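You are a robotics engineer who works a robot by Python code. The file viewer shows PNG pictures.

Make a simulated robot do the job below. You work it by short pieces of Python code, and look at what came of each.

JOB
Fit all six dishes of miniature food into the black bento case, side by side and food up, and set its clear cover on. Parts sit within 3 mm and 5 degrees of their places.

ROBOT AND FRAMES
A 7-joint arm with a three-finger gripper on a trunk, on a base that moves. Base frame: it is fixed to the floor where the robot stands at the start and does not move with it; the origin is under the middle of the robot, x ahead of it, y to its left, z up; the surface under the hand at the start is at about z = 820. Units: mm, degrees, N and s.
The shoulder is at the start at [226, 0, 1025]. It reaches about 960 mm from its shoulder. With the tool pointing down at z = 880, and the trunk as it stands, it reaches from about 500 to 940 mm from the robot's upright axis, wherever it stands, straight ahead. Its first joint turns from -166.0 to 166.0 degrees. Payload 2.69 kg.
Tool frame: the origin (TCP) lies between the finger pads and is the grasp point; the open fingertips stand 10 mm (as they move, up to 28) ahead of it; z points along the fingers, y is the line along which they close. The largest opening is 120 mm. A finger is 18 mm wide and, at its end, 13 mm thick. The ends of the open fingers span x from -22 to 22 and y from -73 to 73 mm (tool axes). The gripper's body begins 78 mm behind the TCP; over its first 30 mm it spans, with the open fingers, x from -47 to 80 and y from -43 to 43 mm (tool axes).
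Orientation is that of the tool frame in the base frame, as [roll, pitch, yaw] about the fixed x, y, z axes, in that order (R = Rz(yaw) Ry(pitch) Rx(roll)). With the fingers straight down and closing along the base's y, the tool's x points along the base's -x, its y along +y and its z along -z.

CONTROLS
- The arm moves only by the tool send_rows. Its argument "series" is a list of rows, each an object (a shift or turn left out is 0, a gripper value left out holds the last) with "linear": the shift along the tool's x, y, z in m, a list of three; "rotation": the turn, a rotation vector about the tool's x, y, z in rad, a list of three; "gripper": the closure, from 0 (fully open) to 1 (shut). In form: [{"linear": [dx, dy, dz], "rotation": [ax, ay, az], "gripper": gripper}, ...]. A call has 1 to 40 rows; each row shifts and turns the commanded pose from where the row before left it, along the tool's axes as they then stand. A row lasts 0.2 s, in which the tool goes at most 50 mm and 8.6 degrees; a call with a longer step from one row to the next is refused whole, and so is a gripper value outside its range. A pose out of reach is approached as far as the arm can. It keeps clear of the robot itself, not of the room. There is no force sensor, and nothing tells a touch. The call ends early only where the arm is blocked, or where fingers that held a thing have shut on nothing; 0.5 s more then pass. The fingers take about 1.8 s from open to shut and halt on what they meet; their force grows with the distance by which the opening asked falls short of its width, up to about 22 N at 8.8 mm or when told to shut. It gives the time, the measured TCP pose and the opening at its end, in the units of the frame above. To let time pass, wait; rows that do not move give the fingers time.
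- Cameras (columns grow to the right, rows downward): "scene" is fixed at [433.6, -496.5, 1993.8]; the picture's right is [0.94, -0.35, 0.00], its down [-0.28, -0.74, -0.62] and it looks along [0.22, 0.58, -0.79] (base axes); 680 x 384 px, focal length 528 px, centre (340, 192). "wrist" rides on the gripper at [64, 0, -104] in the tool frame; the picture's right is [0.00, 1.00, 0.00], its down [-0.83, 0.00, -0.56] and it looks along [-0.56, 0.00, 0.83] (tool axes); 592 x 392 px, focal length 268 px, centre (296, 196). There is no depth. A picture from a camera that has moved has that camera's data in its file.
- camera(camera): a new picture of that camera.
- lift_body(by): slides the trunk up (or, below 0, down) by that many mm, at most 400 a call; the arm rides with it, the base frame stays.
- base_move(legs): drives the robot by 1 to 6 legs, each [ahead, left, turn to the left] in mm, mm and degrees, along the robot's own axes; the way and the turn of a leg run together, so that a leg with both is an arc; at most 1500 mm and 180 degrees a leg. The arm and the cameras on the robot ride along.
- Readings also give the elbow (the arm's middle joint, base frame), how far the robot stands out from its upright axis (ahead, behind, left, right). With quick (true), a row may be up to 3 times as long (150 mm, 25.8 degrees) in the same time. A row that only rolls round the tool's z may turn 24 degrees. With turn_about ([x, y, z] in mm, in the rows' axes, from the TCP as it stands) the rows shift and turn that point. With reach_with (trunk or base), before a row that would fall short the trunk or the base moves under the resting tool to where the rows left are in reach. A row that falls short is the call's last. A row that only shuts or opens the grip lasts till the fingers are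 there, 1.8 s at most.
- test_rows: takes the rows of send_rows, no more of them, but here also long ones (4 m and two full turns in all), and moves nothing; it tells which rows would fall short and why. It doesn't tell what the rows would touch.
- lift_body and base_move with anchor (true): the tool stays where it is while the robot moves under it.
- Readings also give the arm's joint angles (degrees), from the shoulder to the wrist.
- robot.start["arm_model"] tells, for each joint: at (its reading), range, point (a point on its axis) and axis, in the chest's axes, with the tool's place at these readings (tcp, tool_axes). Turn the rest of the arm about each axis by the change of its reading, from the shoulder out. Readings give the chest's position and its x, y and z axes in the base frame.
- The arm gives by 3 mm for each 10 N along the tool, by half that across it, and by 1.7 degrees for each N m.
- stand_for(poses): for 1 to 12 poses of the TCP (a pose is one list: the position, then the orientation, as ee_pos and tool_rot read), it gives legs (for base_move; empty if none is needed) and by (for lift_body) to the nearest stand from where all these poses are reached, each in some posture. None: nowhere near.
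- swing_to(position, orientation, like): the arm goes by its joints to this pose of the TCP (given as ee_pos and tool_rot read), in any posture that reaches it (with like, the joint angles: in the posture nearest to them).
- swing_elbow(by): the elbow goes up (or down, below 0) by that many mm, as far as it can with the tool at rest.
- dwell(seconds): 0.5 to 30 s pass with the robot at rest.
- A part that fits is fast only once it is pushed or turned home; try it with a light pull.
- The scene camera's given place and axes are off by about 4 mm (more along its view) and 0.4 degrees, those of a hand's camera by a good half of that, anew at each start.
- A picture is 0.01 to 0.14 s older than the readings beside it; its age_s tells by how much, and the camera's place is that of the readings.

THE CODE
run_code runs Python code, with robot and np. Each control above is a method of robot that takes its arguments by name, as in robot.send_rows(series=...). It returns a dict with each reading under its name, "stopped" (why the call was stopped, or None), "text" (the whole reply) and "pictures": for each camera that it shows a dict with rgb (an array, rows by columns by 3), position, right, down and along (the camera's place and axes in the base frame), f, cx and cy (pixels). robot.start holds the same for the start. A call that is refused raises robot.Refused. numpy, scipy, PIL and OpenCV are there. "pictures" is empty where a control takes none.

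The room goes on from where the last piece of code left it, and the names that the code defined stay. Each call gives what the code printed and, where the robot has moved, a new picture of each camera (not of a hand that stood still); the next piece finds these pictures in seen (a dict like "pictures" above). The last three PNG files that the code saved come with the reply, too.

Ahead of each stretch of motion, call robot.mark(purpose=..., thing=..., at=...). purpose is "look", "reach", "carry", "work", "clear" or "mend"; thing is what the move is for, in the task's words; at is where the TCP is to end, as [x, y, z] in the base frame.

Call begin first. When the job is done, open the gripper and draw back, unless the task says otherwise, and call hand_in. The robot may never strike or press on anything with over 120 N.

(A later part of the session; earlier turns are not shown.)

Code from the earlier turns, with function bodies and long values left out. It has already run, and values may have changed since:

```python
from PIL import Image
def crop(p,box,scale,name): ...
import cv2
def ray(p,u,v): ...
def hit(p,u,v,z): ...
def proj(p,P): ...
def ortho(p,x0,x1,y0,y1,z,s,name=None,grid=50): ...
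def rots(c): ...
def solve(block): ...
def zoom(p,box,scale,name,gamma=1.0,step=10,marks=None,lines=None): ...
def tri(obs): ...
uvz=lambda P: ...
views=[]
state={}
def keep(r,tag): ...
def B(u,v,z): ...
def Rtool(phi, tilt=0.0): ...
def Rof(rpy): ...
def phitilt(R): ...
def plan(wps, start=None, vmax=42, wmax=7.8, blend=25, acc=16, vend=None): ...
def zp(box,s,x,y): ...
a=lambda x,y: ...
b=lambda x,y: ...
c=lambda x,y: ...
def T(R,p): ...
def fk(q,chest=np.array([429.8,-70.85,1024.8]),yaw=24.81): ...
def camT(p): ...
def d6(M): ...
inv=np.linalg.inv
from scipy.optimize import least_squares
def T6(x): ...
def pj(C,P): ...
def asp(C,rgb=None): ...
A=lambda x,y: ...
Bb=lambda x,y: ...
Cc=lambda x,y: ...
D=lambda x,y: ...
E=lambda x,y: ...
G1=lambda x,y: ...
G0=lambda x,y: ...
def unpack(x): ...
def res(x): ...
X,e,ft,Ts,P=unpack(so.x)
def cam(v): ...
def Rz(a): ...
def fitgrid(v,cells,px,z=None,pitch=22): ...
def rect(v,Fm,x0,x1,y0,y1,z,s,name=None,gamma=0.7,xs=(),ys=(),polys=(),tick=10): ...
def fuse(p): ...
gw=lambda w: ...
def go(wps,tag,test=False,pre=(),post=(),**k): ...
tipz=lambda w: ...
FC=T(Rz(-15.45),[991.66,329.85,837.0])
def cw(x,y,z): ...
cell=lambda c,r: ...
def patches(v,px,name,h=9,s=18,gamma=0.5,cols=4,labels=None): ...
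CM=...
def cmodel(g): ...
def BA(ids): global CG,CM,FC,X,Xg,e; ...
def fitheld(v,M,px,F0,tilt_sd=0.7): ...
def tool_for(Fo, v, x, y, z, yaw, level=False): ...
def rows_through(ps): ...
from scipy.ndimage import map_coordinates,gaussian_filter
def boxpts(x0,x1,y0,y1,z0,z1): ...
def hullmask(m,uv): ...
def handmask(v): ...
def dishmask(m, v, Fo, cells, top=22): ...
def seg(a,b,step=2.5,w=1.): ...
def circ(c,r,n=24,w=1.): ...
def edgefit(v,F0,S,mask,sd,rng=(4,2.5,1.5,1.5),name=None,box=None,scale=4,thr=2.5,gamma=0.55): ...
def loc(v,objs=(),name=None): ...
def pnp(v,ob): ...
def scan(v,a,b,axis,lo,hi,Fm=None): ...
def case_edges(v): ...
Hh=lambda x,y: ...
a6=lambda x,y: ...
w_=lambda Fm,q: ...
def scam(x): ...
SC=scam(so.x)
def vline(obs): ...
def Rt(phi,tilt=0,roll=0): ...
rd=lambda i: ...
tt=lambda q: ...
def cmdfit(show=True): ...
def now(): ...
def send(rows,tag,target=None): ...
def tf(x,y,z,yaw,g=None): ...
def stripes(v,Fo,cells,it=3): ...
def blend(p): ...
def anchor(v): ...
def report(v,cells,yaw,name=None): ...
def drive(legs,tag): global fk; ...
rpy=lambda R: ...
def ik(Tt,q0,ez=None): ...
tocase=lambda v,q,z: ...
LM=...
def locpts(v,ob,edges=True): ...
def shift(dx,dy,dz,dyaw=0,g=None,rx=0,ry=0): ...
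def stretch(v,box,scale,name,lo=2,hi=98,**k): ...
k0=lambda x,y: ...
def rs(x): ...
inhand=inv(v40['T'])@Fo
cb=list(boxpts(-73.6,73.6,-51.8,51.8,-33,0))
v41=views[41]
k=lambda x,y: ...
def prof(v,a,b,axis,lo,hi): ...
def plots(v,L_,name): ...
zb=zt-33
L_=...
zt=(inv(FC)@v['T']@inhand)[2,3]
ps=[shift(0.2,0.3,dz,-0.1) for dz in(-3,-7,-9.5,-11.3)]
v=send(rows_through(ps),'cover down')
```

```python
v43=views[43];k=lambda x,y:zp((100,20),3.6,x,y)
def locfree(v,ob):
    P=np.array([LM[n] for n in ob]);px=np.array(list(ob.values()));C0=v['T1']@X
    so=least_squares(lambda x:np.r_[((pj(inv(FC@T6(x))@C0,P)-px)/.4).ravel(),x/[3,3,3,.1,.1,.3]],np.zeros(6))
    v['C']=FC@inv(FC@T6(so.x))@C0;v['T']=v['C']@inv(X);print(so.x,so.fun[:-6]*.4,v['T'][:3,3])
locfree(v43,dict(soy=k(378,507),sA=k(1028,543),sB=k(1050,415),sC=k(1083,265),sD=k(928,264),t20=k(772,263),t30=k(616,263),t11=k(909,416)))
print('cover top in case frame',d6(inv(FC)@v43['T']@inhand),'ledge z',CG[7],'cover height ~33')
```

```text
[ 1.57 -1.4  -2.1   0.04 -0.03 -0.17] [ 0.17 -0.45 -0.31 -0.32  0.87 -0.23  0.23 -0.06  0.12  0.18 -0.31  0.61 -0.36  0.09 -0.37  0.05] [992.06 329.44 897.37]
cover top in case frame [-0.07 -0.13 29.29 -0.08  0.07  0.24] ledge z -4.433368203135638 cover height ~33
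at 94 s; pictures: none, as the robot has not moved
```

```python
p,R=now();end=p+[0,0,95]-FC[:3,1]*22
robot.mark(purpose='clear',thing='clear cover',at=[float(a) for a in end])
v=go([(p+[0,0,35],R,gw(60)),(end,R,0.)],'clear',blend=12,acc=14,vend=14,pre=[{'gripper':gw(40)}])
k=lambda q:pj(inv(FC)@v['C'],q)
zoom(v,(170,20,420,200),5.5,'a.png',gamma=.7,step=20)
S9=dict(SC);S9['rgb']=np.mean([np.asarray(robot.camera(camera='scene')['pictures']['scene']['rgb']).astype(float) for _ in range(4)],0)
zoom(S9,(290,130,510,320),6,'b.png',gamma=.7,step=20)
print(state['gripper_width'])
```

```text
44 clear 96.7 [986.3 307.9 989. ] [-179.9   -0.1 -106.1] 120.1 [-18.1, 109.8, 86.3, 69.8, -107.7, -99.9, -79.6] elbow [ 328.5   622.26 1153.8 ] stopped None
  fused [986.32 305.91 988.59] [73.87 -0.09] roll -0.14 | read [-1.77  1.6  -0.24 -0.03 -0.03 -0.04] cam [ 1.47  1.89  0.64  0.04 -0.09  0.  ] [-603.0, 11.0]
  6 rows; cmd [987.23 305.32 988.28] fused-cmd [-0.91  0.58  0.31] [ 0.17 -0.33  0.09]
120.1
at 97 s; pictures: scene, wrist, a.png, b.png
```

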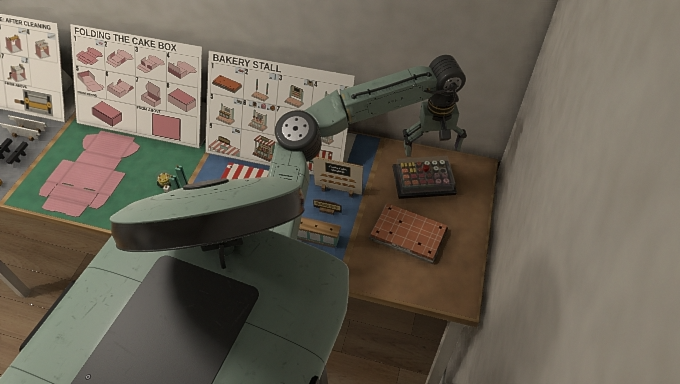

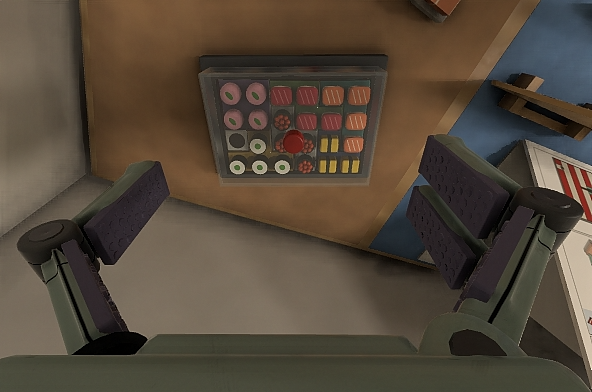

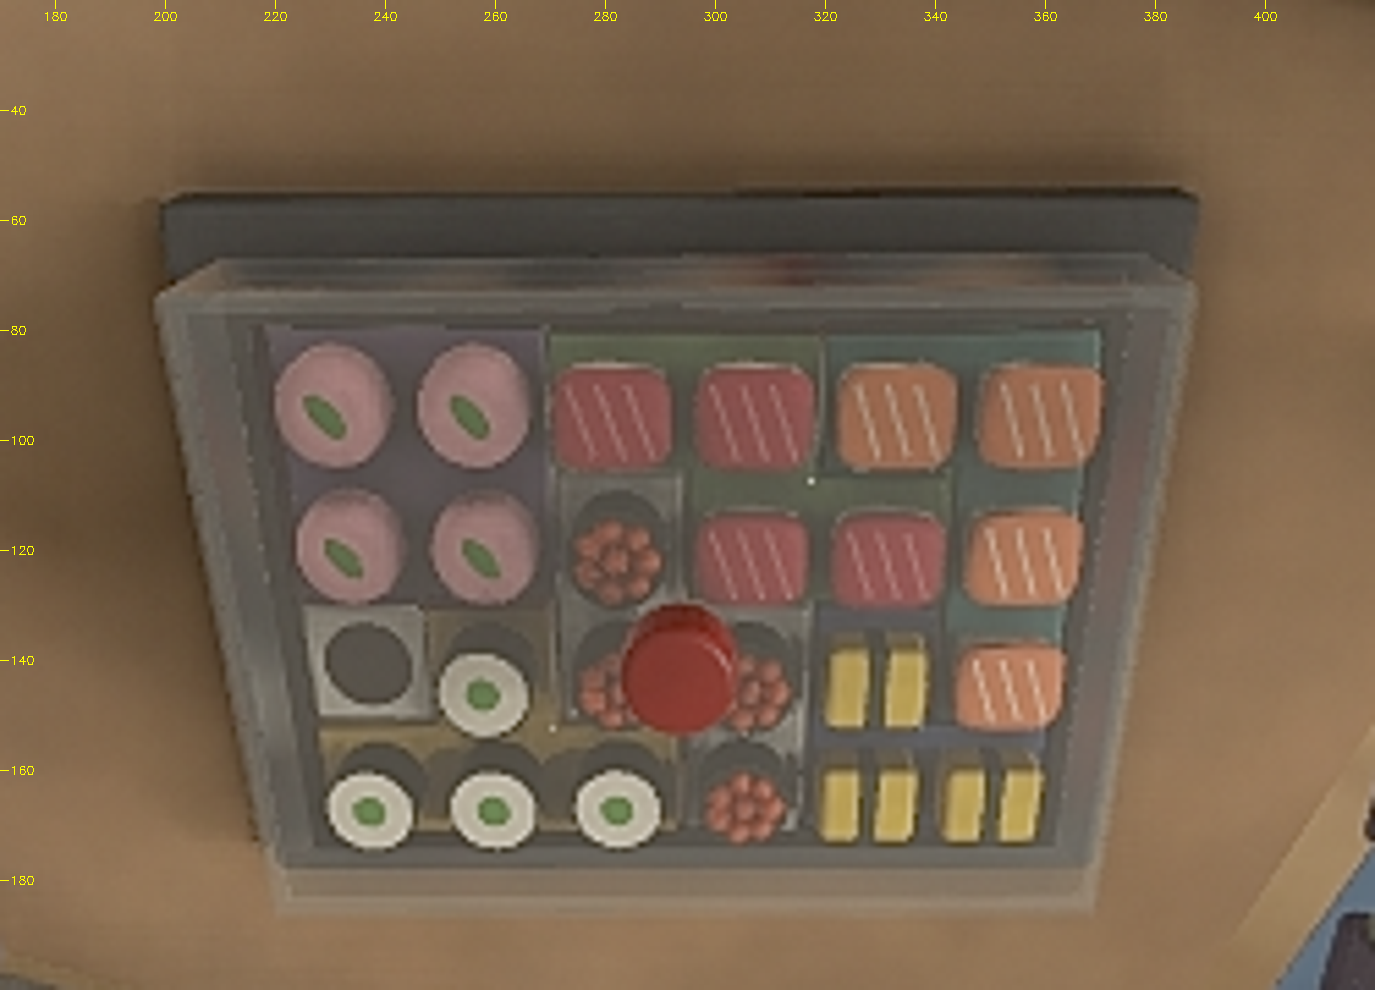

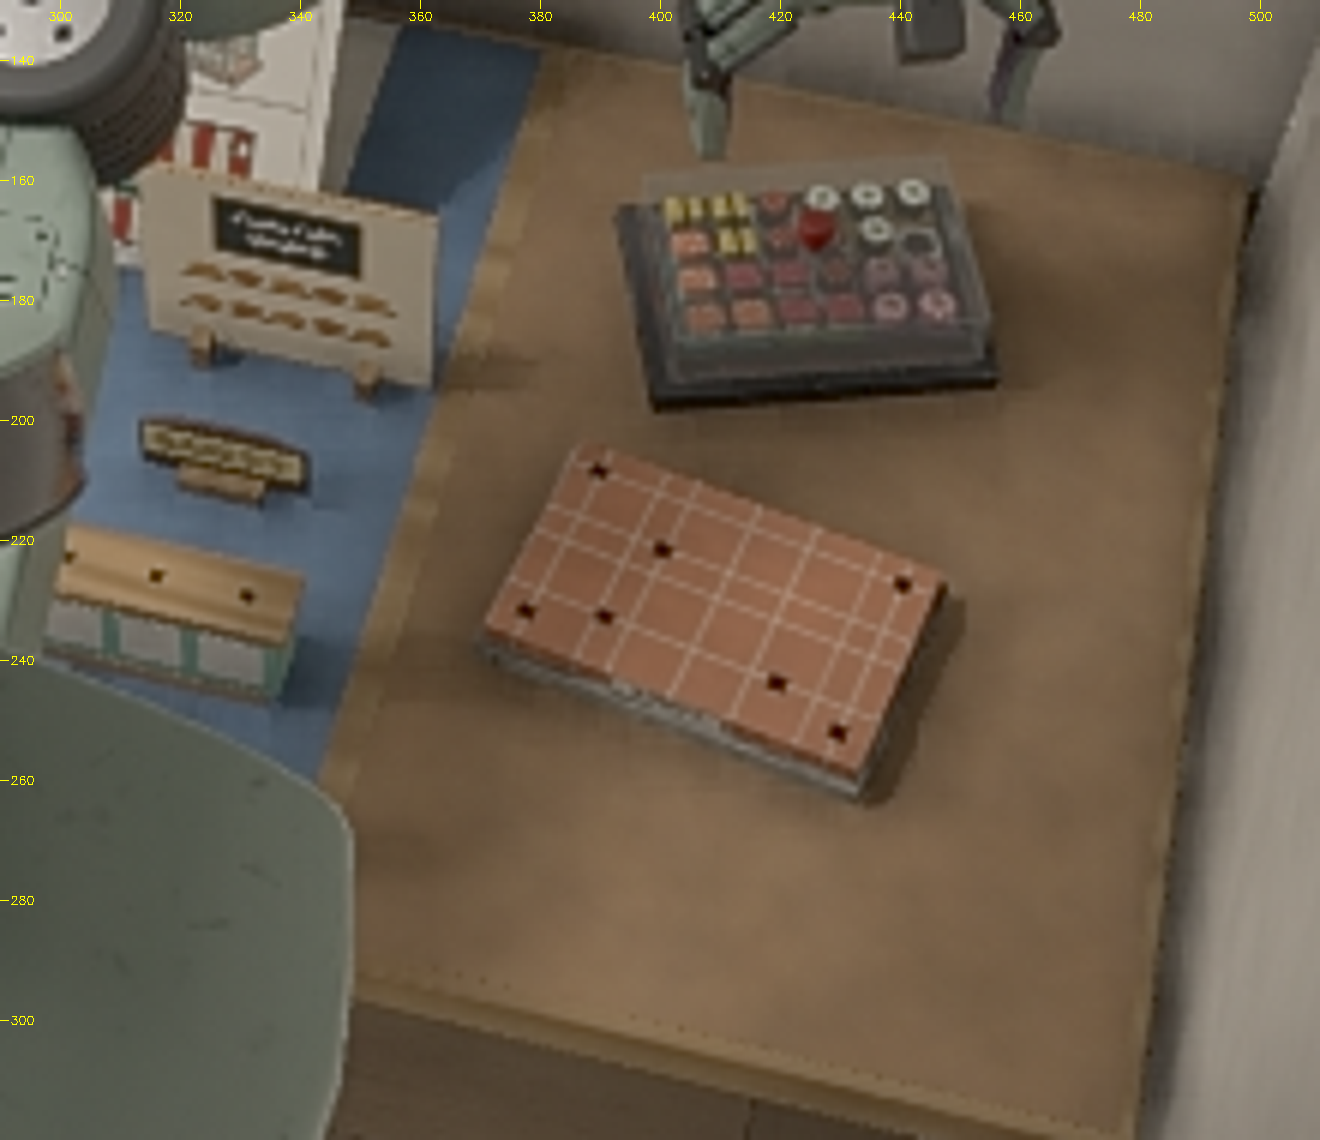

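```python
v44=views[44];k=lambda x,y:zp((170,20),5.5,x,y)
LM.update({n:np.array(CM[n]) for n in('p60','p00')})
locfree(v44,dict(soy=k(368,664),p60=k(160,201),p00=k(1198,196),sA=k(1008,691),sC=k(1041,420),t30=k(613,423)))
for n,z,cs in[('mochi',21.8,[((5,0),(325,417)),((4,0),(470,417)),((5,1),(343,559)),((4,1),(481,559))]),('maki',22,[((5,3),(369,812)),((4,3),(493,811)),((3,3),(617,810)),((4,2),(483,695))]),
 ('roe',20.8,[((3,1),(616,562)),((2,3),(745,808))]),('tuna',21.2,[((3,0),(613,423)),((2,0),(755,422)),((2,1),(752,563)),((1,1),(888,563))]),('salmon',21.2,[((0,0),(1041,420)),((1,0),(897,421)),((0,1),(1023,561)),((0,2),(1008,691))]),('egg',21.3,[((1,2),(877,690)),((1,3),(869,808)),((0,3),(993,807))])]:
    print(n,[tocase(v44,k(*q),z)[:2]-cell(*c) for c,q in cs])
c_=np.array([tocase(v44,k(*q),29.2) for q in[(155,296),(1196,285),(1094,911),(277,915)]]);print('cover',c_,c_.mean(0))
print('cover foot',[tocase(v44,k(*q),-4.2) for q in[(220,259),(1151,254)]])
```

```text
[ 1.71 -0.81 -1.03 -0.   -0.02 -0.12] [ 0.18 -0.45 -0.12  0.44  0.27  0.39  0.32 -0.2   0.13  0.02 -0.7  -0.24] [985.36 306.87 989.5 ]
mochi [array([-1.28, -0.33]), array([-1.34, -0.24]), array([-1.04, -0.44]), array([-1.17, -0.36])]
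maki [array([0.49, 0.92]), array([0.5, 0.8]), array([0.53, 0.67]), array([0.43, 0.85])]
roe [array([-0.72,  0.54]), array([-0.14,  0.97])]
tuna [array([-1.01,  0.88]), array([-0.69,  0.82]), array([-0.61,  0.66]), array([-0.46,  0.74])]
salmon [array([-0.26,  0.7 ]), array([-0.34,  0.76]), array([-0.11,  0.5 ]), array([-0.22,  0.78])]
egg [array([-0.08,  0.48]), array([-0.09,  0.78]), array([-0.03,  0.66])]
cover [[ 73.57 -51.55  29.2 ]
 [-72.92 -52.33  29.2 ]
 [-73.56  50.44  29.2 ]
 [ 72.82  50.85  29.2 ]] [-0.02 -0.65 29.2 ]
cover foot [array([ 73.4 , -51.66,  -4.2 ]), array([-75.24, -51.73,  -4.2 ])]
at 97 s; pictures: none, as the robot has not moved
```

Request:
hand_in()

```text
Handed in.
```

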